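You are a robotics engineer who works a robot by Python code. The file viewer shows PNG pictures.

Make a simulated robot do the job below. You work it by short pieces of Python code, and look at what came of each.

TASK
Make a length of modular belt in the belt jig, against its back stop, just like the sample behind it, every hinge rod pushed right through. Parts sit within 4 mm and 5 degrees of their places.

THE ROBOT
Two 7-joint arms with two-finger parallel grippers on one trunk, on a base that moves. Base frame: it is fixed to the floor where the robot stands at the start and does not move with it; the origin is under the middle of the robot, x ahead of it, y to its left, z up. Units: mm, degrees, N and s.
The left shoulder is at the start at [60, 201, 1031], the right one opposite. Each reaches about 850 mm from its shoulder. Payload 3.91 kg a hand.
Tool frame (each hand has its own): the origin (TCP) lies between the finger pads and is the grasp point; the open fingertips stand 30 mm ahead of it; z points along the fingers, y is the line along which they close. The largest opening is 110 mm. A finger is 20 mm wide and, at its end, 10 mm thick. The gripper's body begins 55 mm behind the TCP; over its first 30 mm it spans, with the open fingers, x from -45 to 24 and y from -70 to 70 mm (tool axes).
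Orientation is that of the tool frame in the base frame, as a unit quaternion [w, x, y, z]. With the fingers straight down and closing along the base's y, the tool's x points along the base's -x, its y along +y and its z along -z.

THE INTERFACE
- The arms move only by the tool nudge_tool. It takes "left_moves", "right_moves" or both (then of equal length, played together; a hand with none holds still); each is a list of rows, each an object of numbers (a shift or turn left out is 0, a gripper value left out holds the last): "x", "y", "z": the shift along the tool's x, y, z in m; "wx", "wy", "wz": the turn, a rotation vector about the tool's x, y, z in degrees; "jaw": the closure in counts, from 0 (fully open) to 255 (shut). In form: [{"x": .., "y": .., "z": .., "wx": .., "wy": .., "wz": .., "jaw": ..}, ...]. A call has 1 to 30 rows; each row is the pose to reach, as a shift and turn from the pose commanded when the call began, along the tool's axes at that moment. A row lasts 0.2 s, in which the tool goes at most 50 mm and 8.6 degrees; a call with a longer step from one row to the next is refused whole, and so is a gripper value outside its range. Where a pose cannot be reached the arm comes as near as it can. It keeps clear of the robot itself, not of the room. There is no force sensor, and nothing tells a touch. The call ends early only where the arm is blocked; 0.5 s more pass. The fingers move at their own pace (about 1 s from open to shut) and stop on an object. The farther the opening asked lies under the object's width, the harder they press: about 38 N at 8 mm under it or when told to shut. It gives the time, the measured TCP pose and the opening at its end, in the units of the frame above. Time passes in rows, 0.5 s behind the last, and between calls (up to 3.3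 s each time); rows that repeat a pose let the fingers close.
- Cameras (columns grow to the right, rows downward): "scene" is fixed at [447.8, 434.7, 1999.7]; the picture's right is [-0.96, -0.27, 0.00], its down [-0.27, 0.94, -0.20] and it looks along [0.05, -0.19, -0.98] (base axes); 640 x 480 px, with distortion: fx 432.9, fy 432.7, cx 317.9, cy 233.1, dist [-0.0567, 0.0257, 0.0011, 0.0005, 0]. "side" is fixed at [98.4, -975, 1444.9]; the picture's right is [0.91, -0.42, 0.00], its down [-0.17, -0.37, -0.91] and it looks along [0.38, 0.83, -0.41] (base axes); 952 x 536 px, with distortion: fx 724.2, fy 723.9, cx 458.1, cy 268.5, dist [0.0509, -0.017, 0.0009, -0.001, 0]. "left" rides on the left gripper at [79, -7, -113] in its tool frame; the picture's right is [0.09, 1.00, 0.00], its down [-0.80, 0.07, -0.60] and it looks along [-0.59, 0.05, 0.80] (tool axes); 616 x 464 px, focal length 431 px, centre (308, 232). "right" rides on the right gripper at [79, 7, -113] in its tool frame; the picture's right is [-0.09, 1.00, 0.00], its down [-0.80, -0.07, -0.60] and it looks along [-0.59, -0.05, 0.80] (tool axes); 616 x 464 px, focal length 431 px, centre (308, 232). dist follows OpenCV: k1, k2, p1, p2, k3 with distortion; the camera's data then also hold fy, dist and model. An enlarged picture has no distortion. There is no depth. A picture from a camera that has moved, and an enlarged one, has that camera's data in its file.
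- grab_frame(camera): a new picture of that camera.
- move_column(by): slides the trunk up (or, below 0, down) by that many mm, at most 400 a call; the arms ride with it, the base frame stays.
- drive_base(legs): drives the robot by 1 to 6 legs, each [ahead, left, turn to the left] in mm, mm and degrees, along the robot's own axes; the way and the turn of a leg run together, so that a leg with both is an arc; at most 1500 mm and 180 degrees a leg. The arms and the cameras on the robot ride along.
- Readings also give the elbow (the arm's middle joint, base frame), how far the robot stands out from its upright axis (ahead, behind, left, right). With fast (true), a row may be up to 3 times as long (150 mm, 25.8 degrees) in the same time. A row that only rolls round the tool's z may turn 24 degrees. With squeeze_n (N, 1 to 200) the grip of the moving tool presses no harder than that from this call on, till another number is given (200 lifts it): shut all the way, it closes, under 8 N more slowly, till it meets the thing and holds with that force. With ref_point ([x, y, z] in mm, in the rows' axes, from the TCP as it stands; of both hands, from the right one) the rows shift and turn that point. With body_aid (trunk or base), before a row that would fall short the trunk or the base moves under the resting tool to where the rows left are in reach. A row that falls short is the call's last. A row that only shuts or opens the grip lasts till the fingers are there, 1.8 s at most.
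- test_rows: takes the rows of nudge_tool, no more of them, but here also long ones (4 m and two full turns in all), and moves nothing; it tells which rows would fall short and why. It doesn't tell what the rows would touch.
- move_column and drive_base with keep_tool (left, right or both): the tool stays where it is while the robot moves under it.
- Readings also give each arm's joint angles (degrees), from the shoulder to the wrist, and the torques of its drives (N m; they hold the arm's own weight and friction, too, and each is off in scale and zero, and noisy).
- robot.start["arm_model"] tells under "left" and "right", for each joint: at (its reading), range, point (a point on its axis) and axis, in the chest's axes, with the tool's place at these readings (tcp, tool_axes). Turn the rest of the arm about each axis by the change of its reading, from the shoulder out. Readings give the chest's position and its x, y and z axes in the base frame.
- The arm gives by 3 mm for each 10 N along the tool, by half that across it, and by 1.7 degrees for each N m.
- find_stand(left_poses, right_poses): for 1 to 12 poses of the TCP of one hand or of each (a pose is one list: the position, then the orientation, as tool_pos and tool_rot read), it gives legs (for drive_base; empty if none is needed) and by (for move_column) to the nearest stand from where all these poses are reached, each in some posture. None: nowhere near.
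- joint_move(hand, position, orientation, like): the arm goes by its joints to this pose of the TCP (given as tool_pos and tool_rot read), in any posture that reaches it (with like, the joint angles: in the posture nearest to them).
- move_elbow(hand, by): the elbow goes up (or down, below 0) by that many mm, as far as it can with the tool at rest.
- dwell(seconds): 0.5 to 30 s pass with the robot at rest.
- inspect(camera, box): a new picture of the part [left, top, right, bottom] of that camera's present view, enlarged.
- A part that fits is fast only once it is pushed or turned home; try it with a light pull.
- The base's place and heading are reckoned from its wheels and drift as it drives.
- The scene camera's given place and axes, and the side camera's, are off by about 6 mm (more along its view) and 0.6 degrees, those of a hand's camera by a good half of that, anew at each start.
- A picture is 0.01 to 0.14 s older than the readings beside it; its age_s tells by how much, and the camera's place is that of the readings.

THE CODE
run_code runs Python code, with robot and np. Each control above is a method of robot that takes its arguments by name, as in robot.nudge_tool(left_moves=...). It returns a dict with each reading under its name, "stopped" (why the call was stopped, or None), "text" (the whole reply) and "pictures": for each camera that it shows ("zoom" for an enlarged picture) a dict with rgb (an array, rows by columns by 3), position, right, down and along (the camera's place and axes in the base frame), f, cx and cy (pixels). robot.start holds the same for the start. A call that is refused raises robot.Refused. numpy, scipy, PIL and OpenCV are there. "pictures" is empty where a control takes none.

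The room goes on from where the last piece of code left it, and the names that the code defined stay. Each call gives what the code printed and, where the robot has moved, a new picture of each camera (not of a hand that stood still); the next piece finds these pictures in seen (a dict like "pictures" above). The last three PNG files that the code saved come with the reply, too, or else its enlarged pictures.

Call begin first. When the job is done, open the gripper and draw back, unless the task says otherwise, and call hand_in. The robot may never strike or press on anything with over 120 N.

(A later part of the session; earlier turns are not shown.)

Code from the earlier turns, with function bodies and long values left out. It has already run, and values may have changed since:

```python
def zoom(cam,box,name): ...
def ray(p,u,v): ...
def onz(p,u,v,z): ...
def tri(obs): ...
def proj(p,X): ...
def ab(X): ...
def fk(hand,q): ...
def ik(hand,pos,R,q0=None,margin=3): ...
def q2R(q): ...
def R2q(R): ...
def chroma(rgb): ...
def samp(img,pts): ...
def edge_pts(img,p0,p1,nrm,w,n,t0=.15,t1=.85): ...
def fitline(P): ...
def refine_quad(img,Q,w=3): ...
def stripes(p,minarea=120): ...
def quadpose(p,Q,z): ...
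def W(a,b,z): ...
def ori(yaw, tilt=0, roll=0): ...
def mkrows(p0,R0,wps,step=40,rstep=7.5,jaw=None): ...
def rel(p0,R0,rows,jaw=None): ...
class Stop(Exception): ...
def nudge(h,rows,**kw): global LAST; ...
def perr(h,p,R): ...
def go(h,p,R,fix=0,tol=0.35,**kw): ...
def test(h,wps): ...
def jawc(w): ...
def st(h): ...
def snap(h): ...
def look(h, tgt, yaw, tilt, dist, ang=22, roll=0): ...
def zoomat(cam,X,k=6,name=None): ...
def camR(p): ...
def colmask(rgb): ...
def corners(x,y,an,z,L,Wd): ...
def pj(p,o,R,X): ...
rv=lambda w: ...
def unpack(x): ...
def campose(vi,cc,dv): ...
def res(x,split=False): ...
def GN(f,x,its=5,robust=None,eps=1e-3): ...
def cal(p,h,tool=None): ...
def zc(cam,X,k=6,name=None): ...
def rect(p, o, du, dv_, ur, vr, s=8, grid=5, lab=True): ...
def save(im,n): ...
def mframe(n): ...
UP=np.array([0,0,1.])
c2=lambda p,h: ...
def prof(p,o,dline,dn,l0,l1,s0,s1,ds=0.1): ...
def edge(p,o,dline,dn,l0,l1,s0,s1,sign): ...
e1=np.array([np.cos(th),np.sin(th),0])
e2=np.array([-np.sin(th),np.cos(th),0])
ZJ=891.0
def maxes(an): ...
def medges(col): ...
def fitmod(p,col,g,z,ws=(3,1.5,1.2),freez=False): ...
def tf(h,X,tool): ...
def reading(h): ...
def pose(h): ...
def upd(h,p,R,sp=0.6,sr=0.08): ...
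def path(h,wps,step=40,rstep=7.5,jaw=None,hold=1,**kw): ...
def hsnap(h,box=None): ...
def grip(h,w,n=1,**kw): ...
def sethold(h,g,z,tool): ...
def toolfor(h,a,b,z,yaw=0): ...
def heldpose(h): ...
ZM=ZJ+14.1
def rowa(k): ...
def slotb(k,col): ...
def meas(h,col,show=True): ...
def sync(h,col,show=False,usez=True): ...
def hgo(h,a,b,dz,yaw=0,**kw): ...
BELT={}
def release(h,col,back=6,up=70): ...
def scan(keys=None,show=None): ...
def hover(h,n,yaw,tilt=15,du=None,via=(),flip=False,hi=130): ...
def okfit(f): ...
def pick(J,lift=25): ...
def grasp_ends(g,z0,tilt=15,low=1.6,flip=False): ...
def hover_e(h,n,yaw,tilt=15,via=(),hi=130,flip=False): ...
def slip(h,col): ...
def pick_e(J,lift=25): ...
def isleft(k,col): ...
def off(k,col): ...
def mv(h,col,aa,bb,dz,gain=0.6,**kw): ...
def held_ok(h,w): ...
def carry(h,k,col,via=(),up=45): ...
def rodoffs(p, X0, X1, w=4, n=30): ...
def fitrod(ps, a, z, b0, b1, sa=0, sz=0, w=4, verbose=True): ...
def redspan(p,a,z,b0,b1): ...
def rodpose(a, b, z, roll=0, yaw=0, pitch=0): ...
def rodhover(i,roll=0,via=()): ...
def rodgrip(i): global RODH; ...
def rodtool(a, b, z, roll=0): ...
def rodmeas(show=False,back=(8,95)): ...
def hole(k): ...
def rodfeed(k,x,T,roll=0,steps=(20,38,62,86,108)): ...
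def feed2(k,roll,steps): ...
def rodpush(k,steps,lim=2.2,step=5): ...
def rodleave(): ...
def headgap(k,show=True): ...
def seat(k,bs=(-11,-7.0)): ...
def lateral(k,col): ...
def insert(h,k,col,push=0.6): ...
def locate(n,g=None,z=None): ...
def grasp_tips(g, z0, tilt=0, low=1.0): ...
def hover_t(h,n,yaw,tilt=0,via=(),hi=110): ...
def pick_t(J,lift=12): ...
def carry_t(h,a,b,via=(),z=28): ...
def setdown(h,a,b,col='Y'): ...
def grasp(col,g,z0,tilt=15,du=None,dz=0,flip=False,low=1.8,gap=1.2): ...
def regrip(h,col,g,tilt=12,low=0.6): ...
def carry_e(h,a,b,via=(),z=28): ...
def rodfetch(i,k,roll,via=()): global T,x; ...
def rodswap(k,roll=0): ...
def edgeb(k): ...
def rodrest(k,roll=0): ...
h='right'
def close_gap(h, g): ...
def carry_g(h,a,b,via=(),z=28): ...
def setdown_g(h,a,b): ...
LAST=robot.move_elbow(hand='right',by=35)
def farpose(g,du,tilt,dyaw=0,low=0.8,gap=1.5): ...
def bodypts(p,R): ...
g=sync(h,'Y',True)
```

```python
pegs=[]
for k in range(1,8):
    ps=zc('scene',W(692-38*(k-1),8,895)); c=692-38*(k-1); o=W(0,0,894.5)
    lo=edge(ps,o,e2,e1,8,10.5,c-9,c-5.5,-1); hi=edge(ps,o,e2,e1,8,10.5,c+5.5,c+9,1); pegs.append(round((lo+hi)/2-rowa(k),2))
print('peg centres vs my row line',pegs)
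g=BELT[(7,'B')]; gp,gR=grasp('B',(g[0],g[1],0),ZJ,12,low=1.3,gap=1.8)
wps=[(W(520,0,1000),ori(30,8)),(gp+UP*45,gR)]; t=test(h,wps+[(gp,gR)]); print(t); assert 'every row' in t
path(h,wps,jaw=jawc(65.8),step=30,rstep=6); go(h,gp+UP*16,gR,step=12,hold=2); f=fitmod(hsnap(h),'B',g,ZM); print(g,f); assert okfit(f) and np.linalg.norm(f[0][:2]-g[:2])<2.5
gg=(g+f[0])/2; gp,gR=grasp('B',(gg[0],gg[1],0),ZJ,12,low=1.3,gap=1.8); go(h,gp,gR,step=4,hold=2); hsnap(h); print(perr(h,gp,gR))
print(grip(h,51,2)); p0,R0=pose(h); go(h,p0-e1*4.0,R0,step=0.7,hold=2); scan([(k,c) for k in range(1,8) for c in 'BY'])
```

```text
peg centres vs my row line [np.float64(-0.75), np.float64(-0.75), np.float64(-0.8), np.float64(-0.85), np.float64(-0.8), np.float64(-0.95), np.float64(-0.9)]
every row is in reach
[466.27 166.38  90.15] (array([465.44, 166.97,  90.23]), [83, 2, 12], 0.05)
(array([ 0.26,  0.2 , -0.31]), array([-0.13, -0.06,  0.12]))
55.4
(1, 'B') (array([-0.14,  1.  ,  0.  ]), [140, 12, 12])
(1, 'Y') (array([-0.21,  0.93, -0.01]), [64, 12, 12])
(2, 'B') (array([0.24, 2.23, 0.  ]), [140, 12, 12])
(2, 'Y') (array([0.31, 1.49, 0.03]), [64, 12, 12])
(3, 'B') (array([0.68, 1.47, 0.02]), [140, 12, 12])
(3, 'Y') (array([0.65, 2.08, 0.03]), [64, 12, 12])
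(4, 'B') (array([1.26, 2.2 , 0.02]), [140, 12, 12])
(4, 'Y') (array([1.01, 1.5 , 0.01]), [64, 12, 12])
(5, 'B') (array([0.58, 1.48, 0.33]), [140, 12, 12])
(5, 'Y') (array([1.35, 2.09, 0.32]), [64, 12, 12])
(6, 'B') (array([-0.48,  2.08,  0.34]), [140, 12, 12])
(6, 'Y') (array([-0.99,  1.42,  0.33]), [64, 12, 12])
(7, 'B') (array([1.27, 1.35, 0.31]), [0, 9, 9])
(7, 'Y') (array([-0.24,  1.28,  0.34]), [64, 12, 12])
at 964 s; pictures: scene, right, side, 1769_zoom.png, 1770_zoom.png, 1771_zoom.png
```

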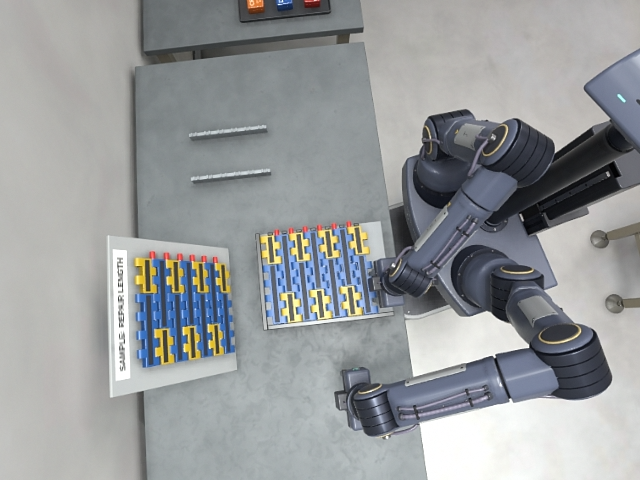

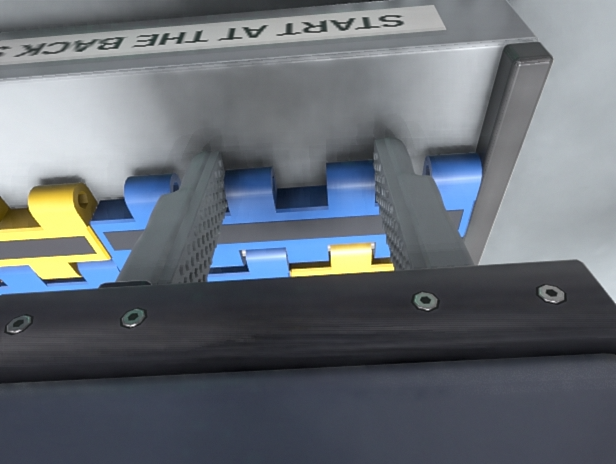

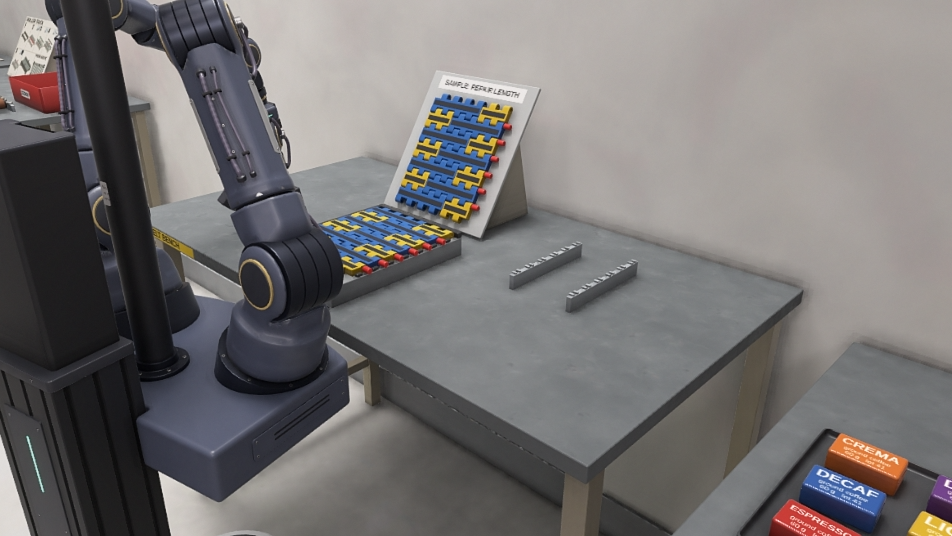

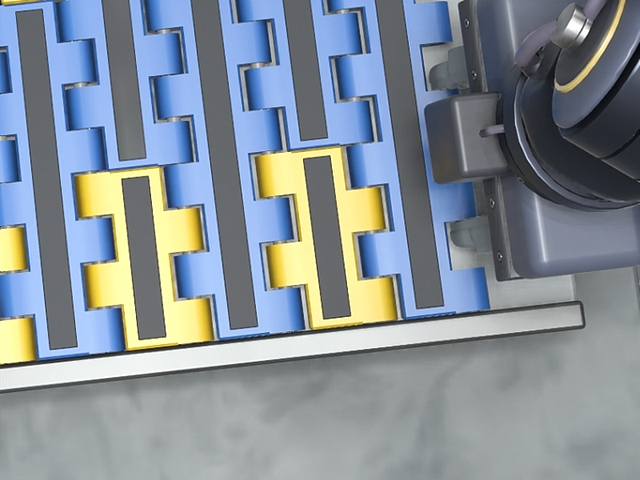

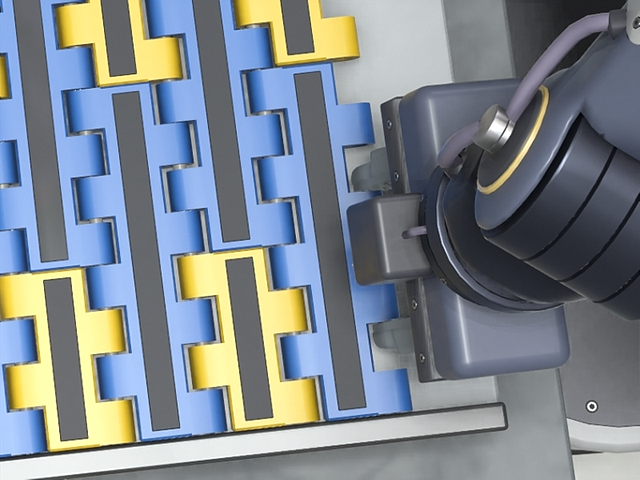

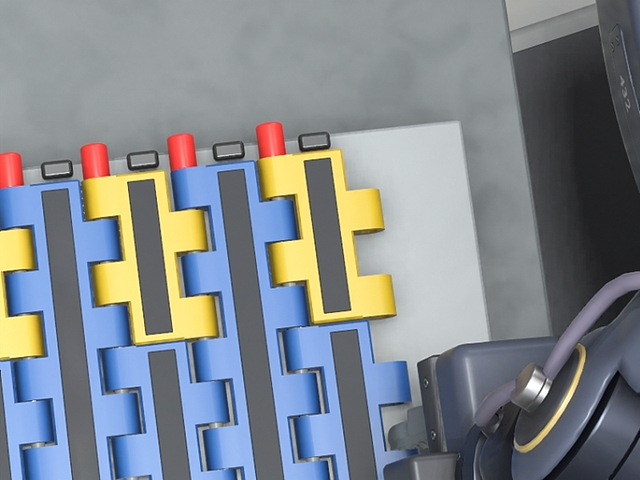

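```python
def front():
    g=np.array([rowa(7)-3,166.4,90]); f=fitmod(zc('scene',W(g[0],g[1],ZM)),'B',g,ZM,ws=(4,2,1.2)); print(f); assert okfit(f); BELT[(7,'B')]=f[0]; return f[0][0]-rowa(7)
o=front(); p0,R0=pose(h); go(h,p0-e1*(o+4.8),R0,step=0.7,hold=2); o=front(); scan([(k,c) for k in range(3,7) for c in 'BY'])
p0,R0=pose(h); go(h,p0-e1*(o+1.0),R0,step=0.7,hold=2); front()
release(h,'B'); go(h,W(560,-120,1000),ori(45,0),jaw=255); print('--'); scan([(k,c) for k in range(1,8) for c in 'BY'])
```

```text
(array([462.71, 166.33,  90.34]), [140, 12, 12], 0.09)
(array([460.34, 166.33,  90.35]), [140, 12, 12], 0.09)
(3, 'B') (array([0.68, 1.46, 0.02]), [140, 12, 12])
(3, 'Y') (array([0.65, 2.08, 0.02]), [64, 12, 12])
(4, 'B') (array([0.24, 2.1 , 0.33]), [140, 12, 12])
(4, 'Y') (array([-0.52,  1.4 ,  0.35]), [64, 12, 12])
(5, 'B') (array([-1.75,  1.44,  0.33]), [140, 12, 12])
(5, 'Y') (array([-0.98,  2.05,  0.33]), [64, 12, 12])
(6, 'B') (array([-2.79,  2.16,  0.34]), [140, 12, 12])
(6, 'Y') (array([-3.34,  1.4 ,  0.34]), [64, 12, 12])
(array([463.38, 166.12,  90.09]), [140, 12, 12], 0.09)
--
(1, 'B') (array([-0.14,  1.  ,  0.  ]), [140, 12, 12])
(1, 'Y') (array([-0.21,  0.93, -0.01]), [64, 12, 12])
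(2, 'B') (array([0.24, 2.24, 0.  ]), [140, 12, 12])
(2, 'Y') (array([0.32, 1.5 , 0.02]), [64, 12, 12])
(3, 'B') (array([0.67, 1.46, 0.02]), [140, 12, 12])
(3, 'Y') (array([0.65, 2.07, 0.03]), [64, 12, 12])
(4, 'B') (array([0.19, 2.11, 0.32]), [140, 12, 12])
(4, 'Y') (array([-0.53,  1.4 ,  0.35]), [64, 12, 12])
(5, 'B') (array([-1.76,  1.44,  0.33]), [140, 12, 12])
(5, 'Y') (array([-1.17,  2.01,  0.35]), [64, 12, 12])
(6, 'B') (array([-1.78,  2.23, -0.07]), [140, 12, 12])
(6, 'Y') (array([-1.79,  1.51,  0.07]), [64, 12, 12])
(7, 'B') (array([-1.31,  1.37,  0.06]), [140, 12, 12])
(7, 'Y') (array([-2.59,  1.25,  0.36]), [64, 12, 12])
at 973 s; pictures: scene, right, side, 1801_zoom.png, 1802_zoom.png, 1803_zoom.png
```

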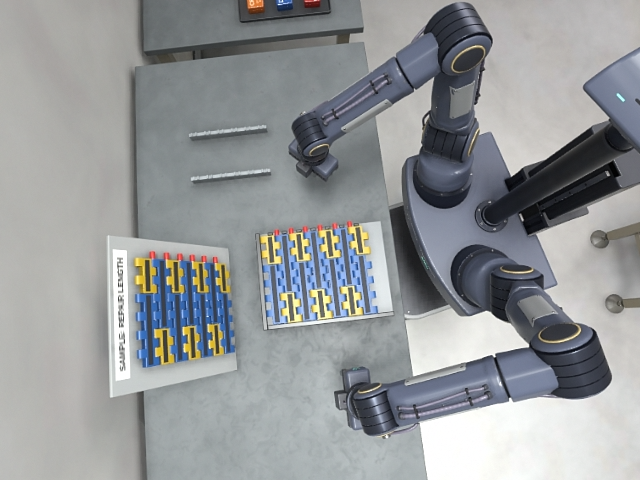

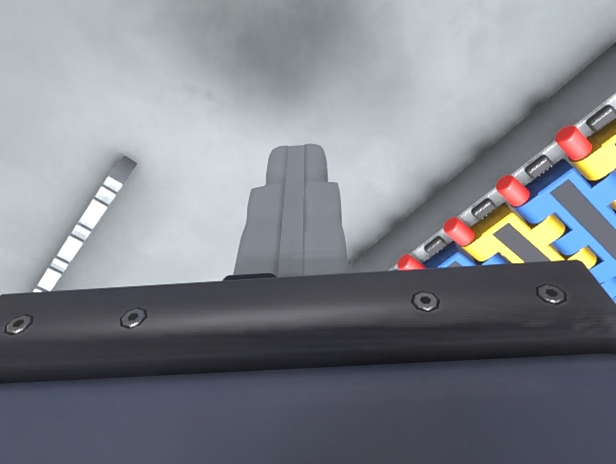

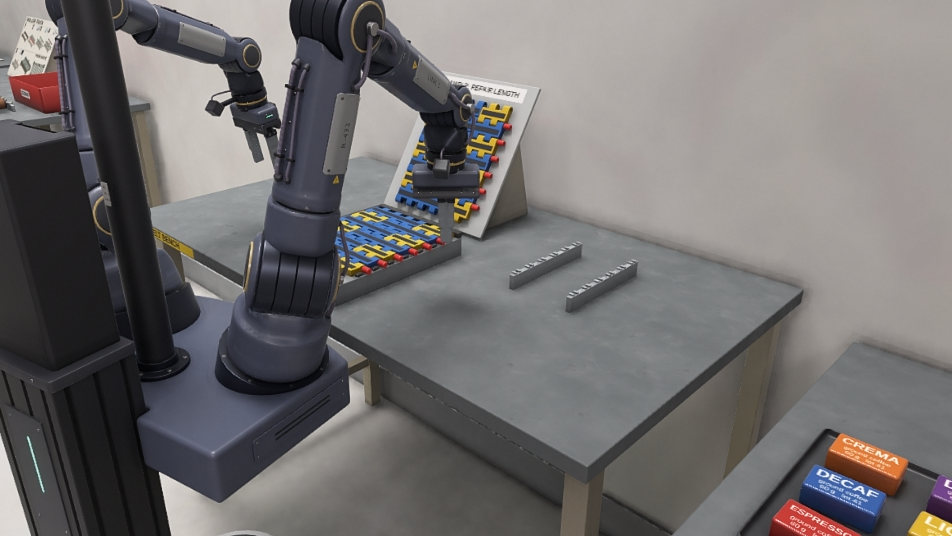

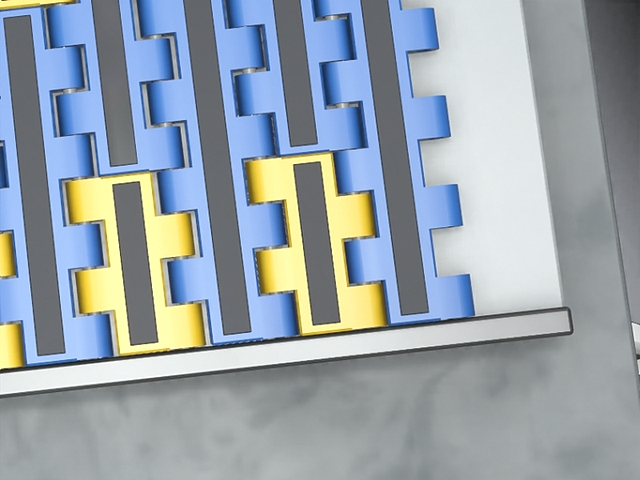

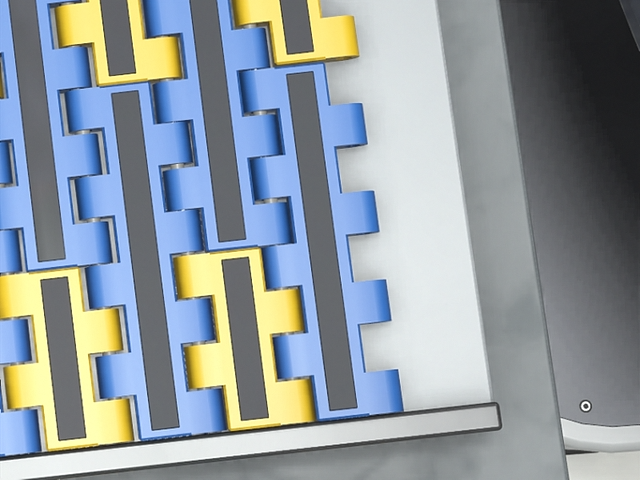

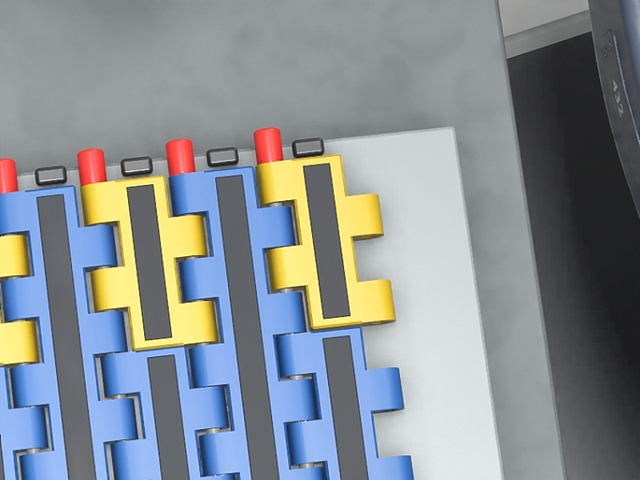

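```python
ha,hz=hole(6); tp,tR=rodpose(ha,-26,hz+1,0); path(h,[(tp+UP*40-e2*40,tR),(tp,tR)],step=20,rstep=6,hold=2,jaw=255)
for k in (6,5,4,3,2):
    ha,hz=hole(k); tp,tR=rodpose(ha,-24,hz+1,0); go(h,tp,tR,step=12,hold=2); hsnap(h); print('rod',k)
    seat(k,bs=(-11.5,-7.5)); go(h,tp,tR,step=5,hold=1)
go(h,tp-e2*90+UP*80,tR,step=25); go(h,W(560,-300,1100),ori(20,0),jaw=0,hold=5)
go('left',W(500,420,1100),ori(0,0),jaw=0,hold=5)
scan([(k,c) for k in range(1,8) for c in 'BY'])
for k in range(1,7): headgap(k,show=False)
print(LAST['left_gripper_width'],LAST['right_gripper_width'])
zc('scene',W(580,127,ZM),k=4,name='a.png'); zc('side',W(700,100,940),k=4,name='b.png')
ps=[zc('scene',W(a,225,898)) for a in(630,530)]; im=rect(ps[0],W(0,0,898),e1,e2,(465,700),(195,255),s=5,grid=0); im[:,:560]=rect(ps[1],W(0,0,898),e1,e2,(465,700),(195,255),s=5,grid=0)[:,:560]; save(im,'c.png')
```

```text
rod 6
  seat b -11.5 read [ 0.24 -1.01 -0.75] cam [-0.68  0.55  0.52] rot [ 0.1   0.06 -0.08] dtorque [ 0.33 -1.36 -0.19 -0.05 -0.03  0.02 -0.03]
  seat b -7.5 read [-0.73 -1.67 -0.65] cam [-0.77 -3.34 -1.04] rot [-0.38  0.16 -0.08] dtorque [-1.76 -0.68  1.69 -0.88  0.47 -0.64  0.01]
rod 5
  seat b -11.5 read [ 0.21 -0.04 -0.95] cam [ 0.94  0.58 -1.08] rot [-0.1  -0.48  0.02] dtorque [ 0.64 -0.68  0.   -0.2   0.07  0.1  -0.09]
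  seat b -7.5 read [-0.37 -2.6  -1.45] cam [ 0.87 -0.48 -0.79] rot [-0.38 -0.25 -0.08] dtorque [-1.5   0.39  1.98 -1.    0.61 -0.44  0.  ]
rod 4
  seat b -11.5 read [-1.15  0.39 -0.55] cam [-1.55 -0.35 -0.21] rot [0.   0.   0.08] dtorque [ 0.61 -0.07  0.12 -0.21  0.09  0.07 -0.1 ]
  seat b -7.5 read [-0.26 -2.79 -0.15] cam [-0.88 -1.94  0.16] rot [-0.16  0.03  0.18] dtorque [-1.46  0.41  1.9  -0.75  0.53 -0.29  0.  ]
rod 3
  seat b -11.5 read [-1.16  1.67  0.15] cam [-0.21  0.58 -0.16] rot [-0.1  -0.06  0.08] dtorque [ 0.9   0.98  0.34 -0.52  0.11  0.03 -0.13]
  seat b -7.5 read [ 0.11 -1.9  -0.65] cam [ 1.08 -1.91  0.79] rot [-0.19 -0.13  0.08] dtorque [-1.14  1.21  1.58 -0.63  0.5  -0.18 -0.01]
rod 2
  seat b -11.5 read [-0.59 -0.62 -0.55] cam [ 0.03 -0.02 -0.16] rot [0.1  0.06 0.18] dtorque [ 0.64 -0.06  0.1  -0.26  0.04  0.03 -0.07]
  seat b -7.5 read [-0.56 -2.78 -0.05] cam [ 1.16 -3.18  1.41] rot [-0.06  0.1  -0.08] dtorque [-1.35  1.59  1.99 -0.87  0.58 -0.26  0.  ]
(1, 'B') (array([-0.14,  1.  ,  0.01]), [140, 12, 12])
(1, 'Y') (array([-0.21,  0.93, -0.02]), [64, 12, 12])
(2, 'B') (array([0.24, 2.24, 0.01]), [140, 12, 12])
(2, 'Y') (array([0.31, 1.49, 0.03]), [64, 12, 12])
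(3, 'B') (array([ 0.62,  1.47, -0.01]), [140, 12, 12])
(3, 'Y') (array([0.56, 2.06, 0.16]), [64, 12, 12])
(4, 'B') (array([-0.02,  2.15,  0.3 ]), [140, 12, 12])
(4, 'Y') (array([-0.58,  1.45,  0.23]), [64, 12, 12])
(5, 'B') (array([-1.6 ,  1.46,  0.45]), [140, 12, 12])
(5, 'Y') (array([-0.78,  2.02,  0.58]), [64, 12, 12])
(6, 'B') (array([-1.76,  2.25,  0.05]), [140, 12, 12])
(6, 'Y') (array([-1.85,  1.51,  0.02]), [64, 12, 12])
(7, 'B') (array([-1.41,  1.39, -0.  ]), [140, 12, 12])
(7, 'Y') (array([-2.71,  2.07,  0.73]), [64, 12, 12])
  rod 1 head (np.float64(0.0), np.float64(14.1)) belt edge 15.6 head end to edge 15.6
  rod 2 head (np.float64(0.0), np.float64(14.3)) belt edge 15.5 head end to edge 15.5
  rod 3 head (np.float64(-0.1), np.float64(14.1)) belt edge 15.5 head end to edge 15.6
  rod 4 head (np.float64(-0.1), np.float64(14.8)) belt edge 15.4 head end to edge 15.5
  rod 5 head (np.float64(-0.2), np.float64(14.1)) belt edge 15.6 head end to edge 15.8
  rod 6 head (np.float64(-0.1), np.float64(14.5)) belt edge 15.5 head end to edge 15.6
109.6 109.7
at 1007 s; pictures: scene, right, left, side, a.png, b.png, c.png
```

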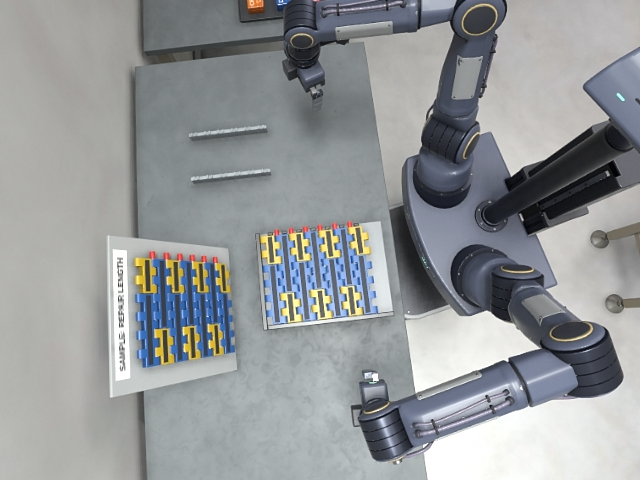

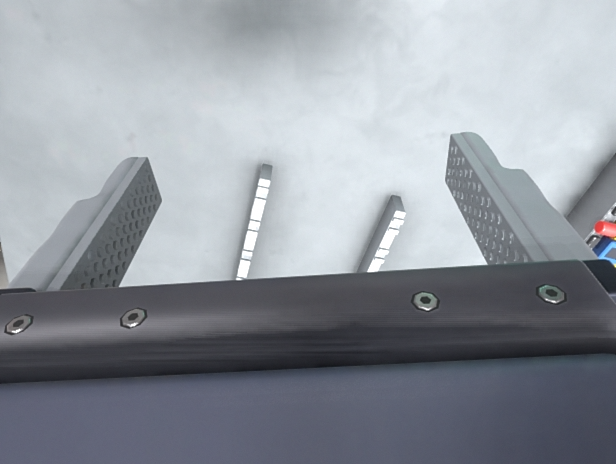

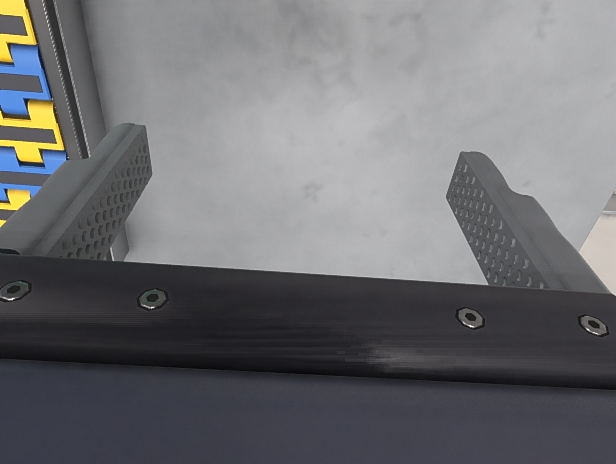

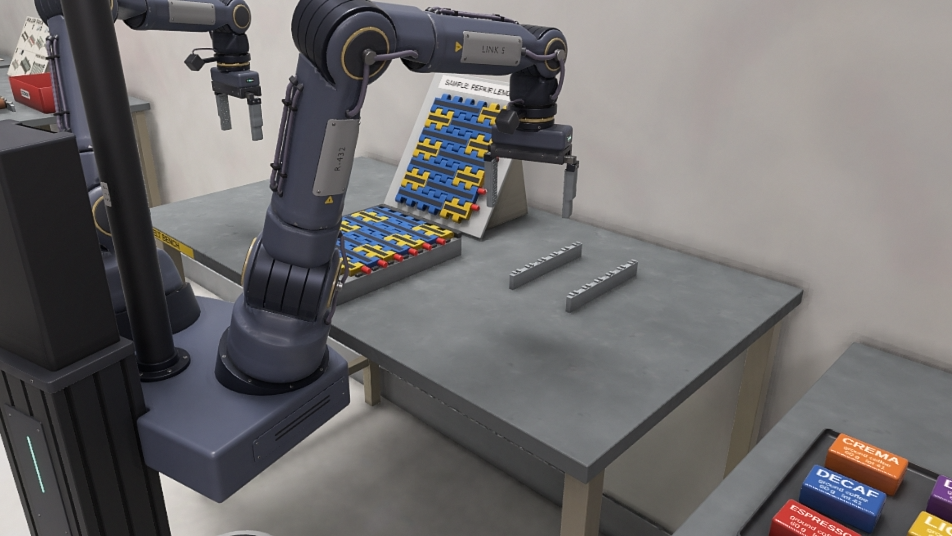

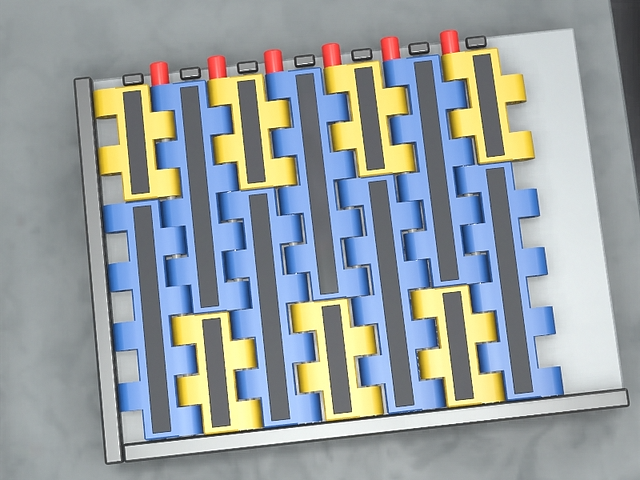

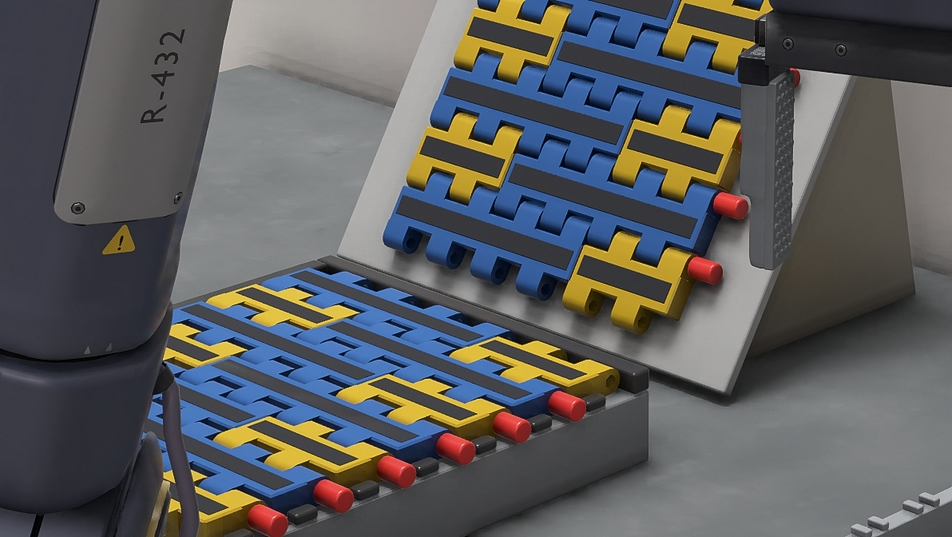

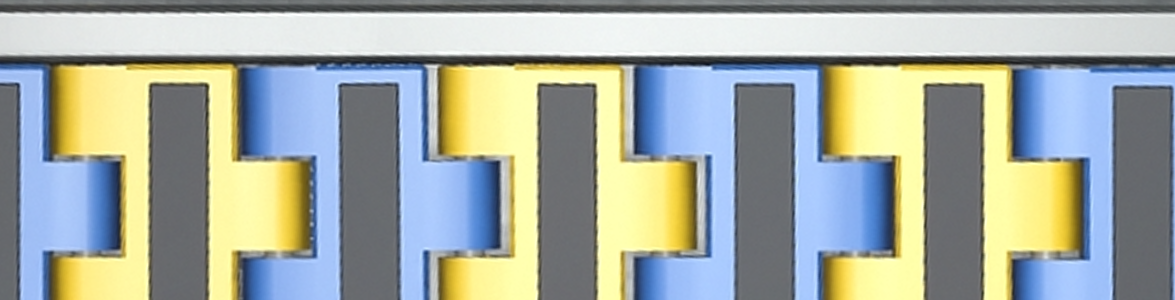

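Request:
hand_in()

```text
Handed in.
```

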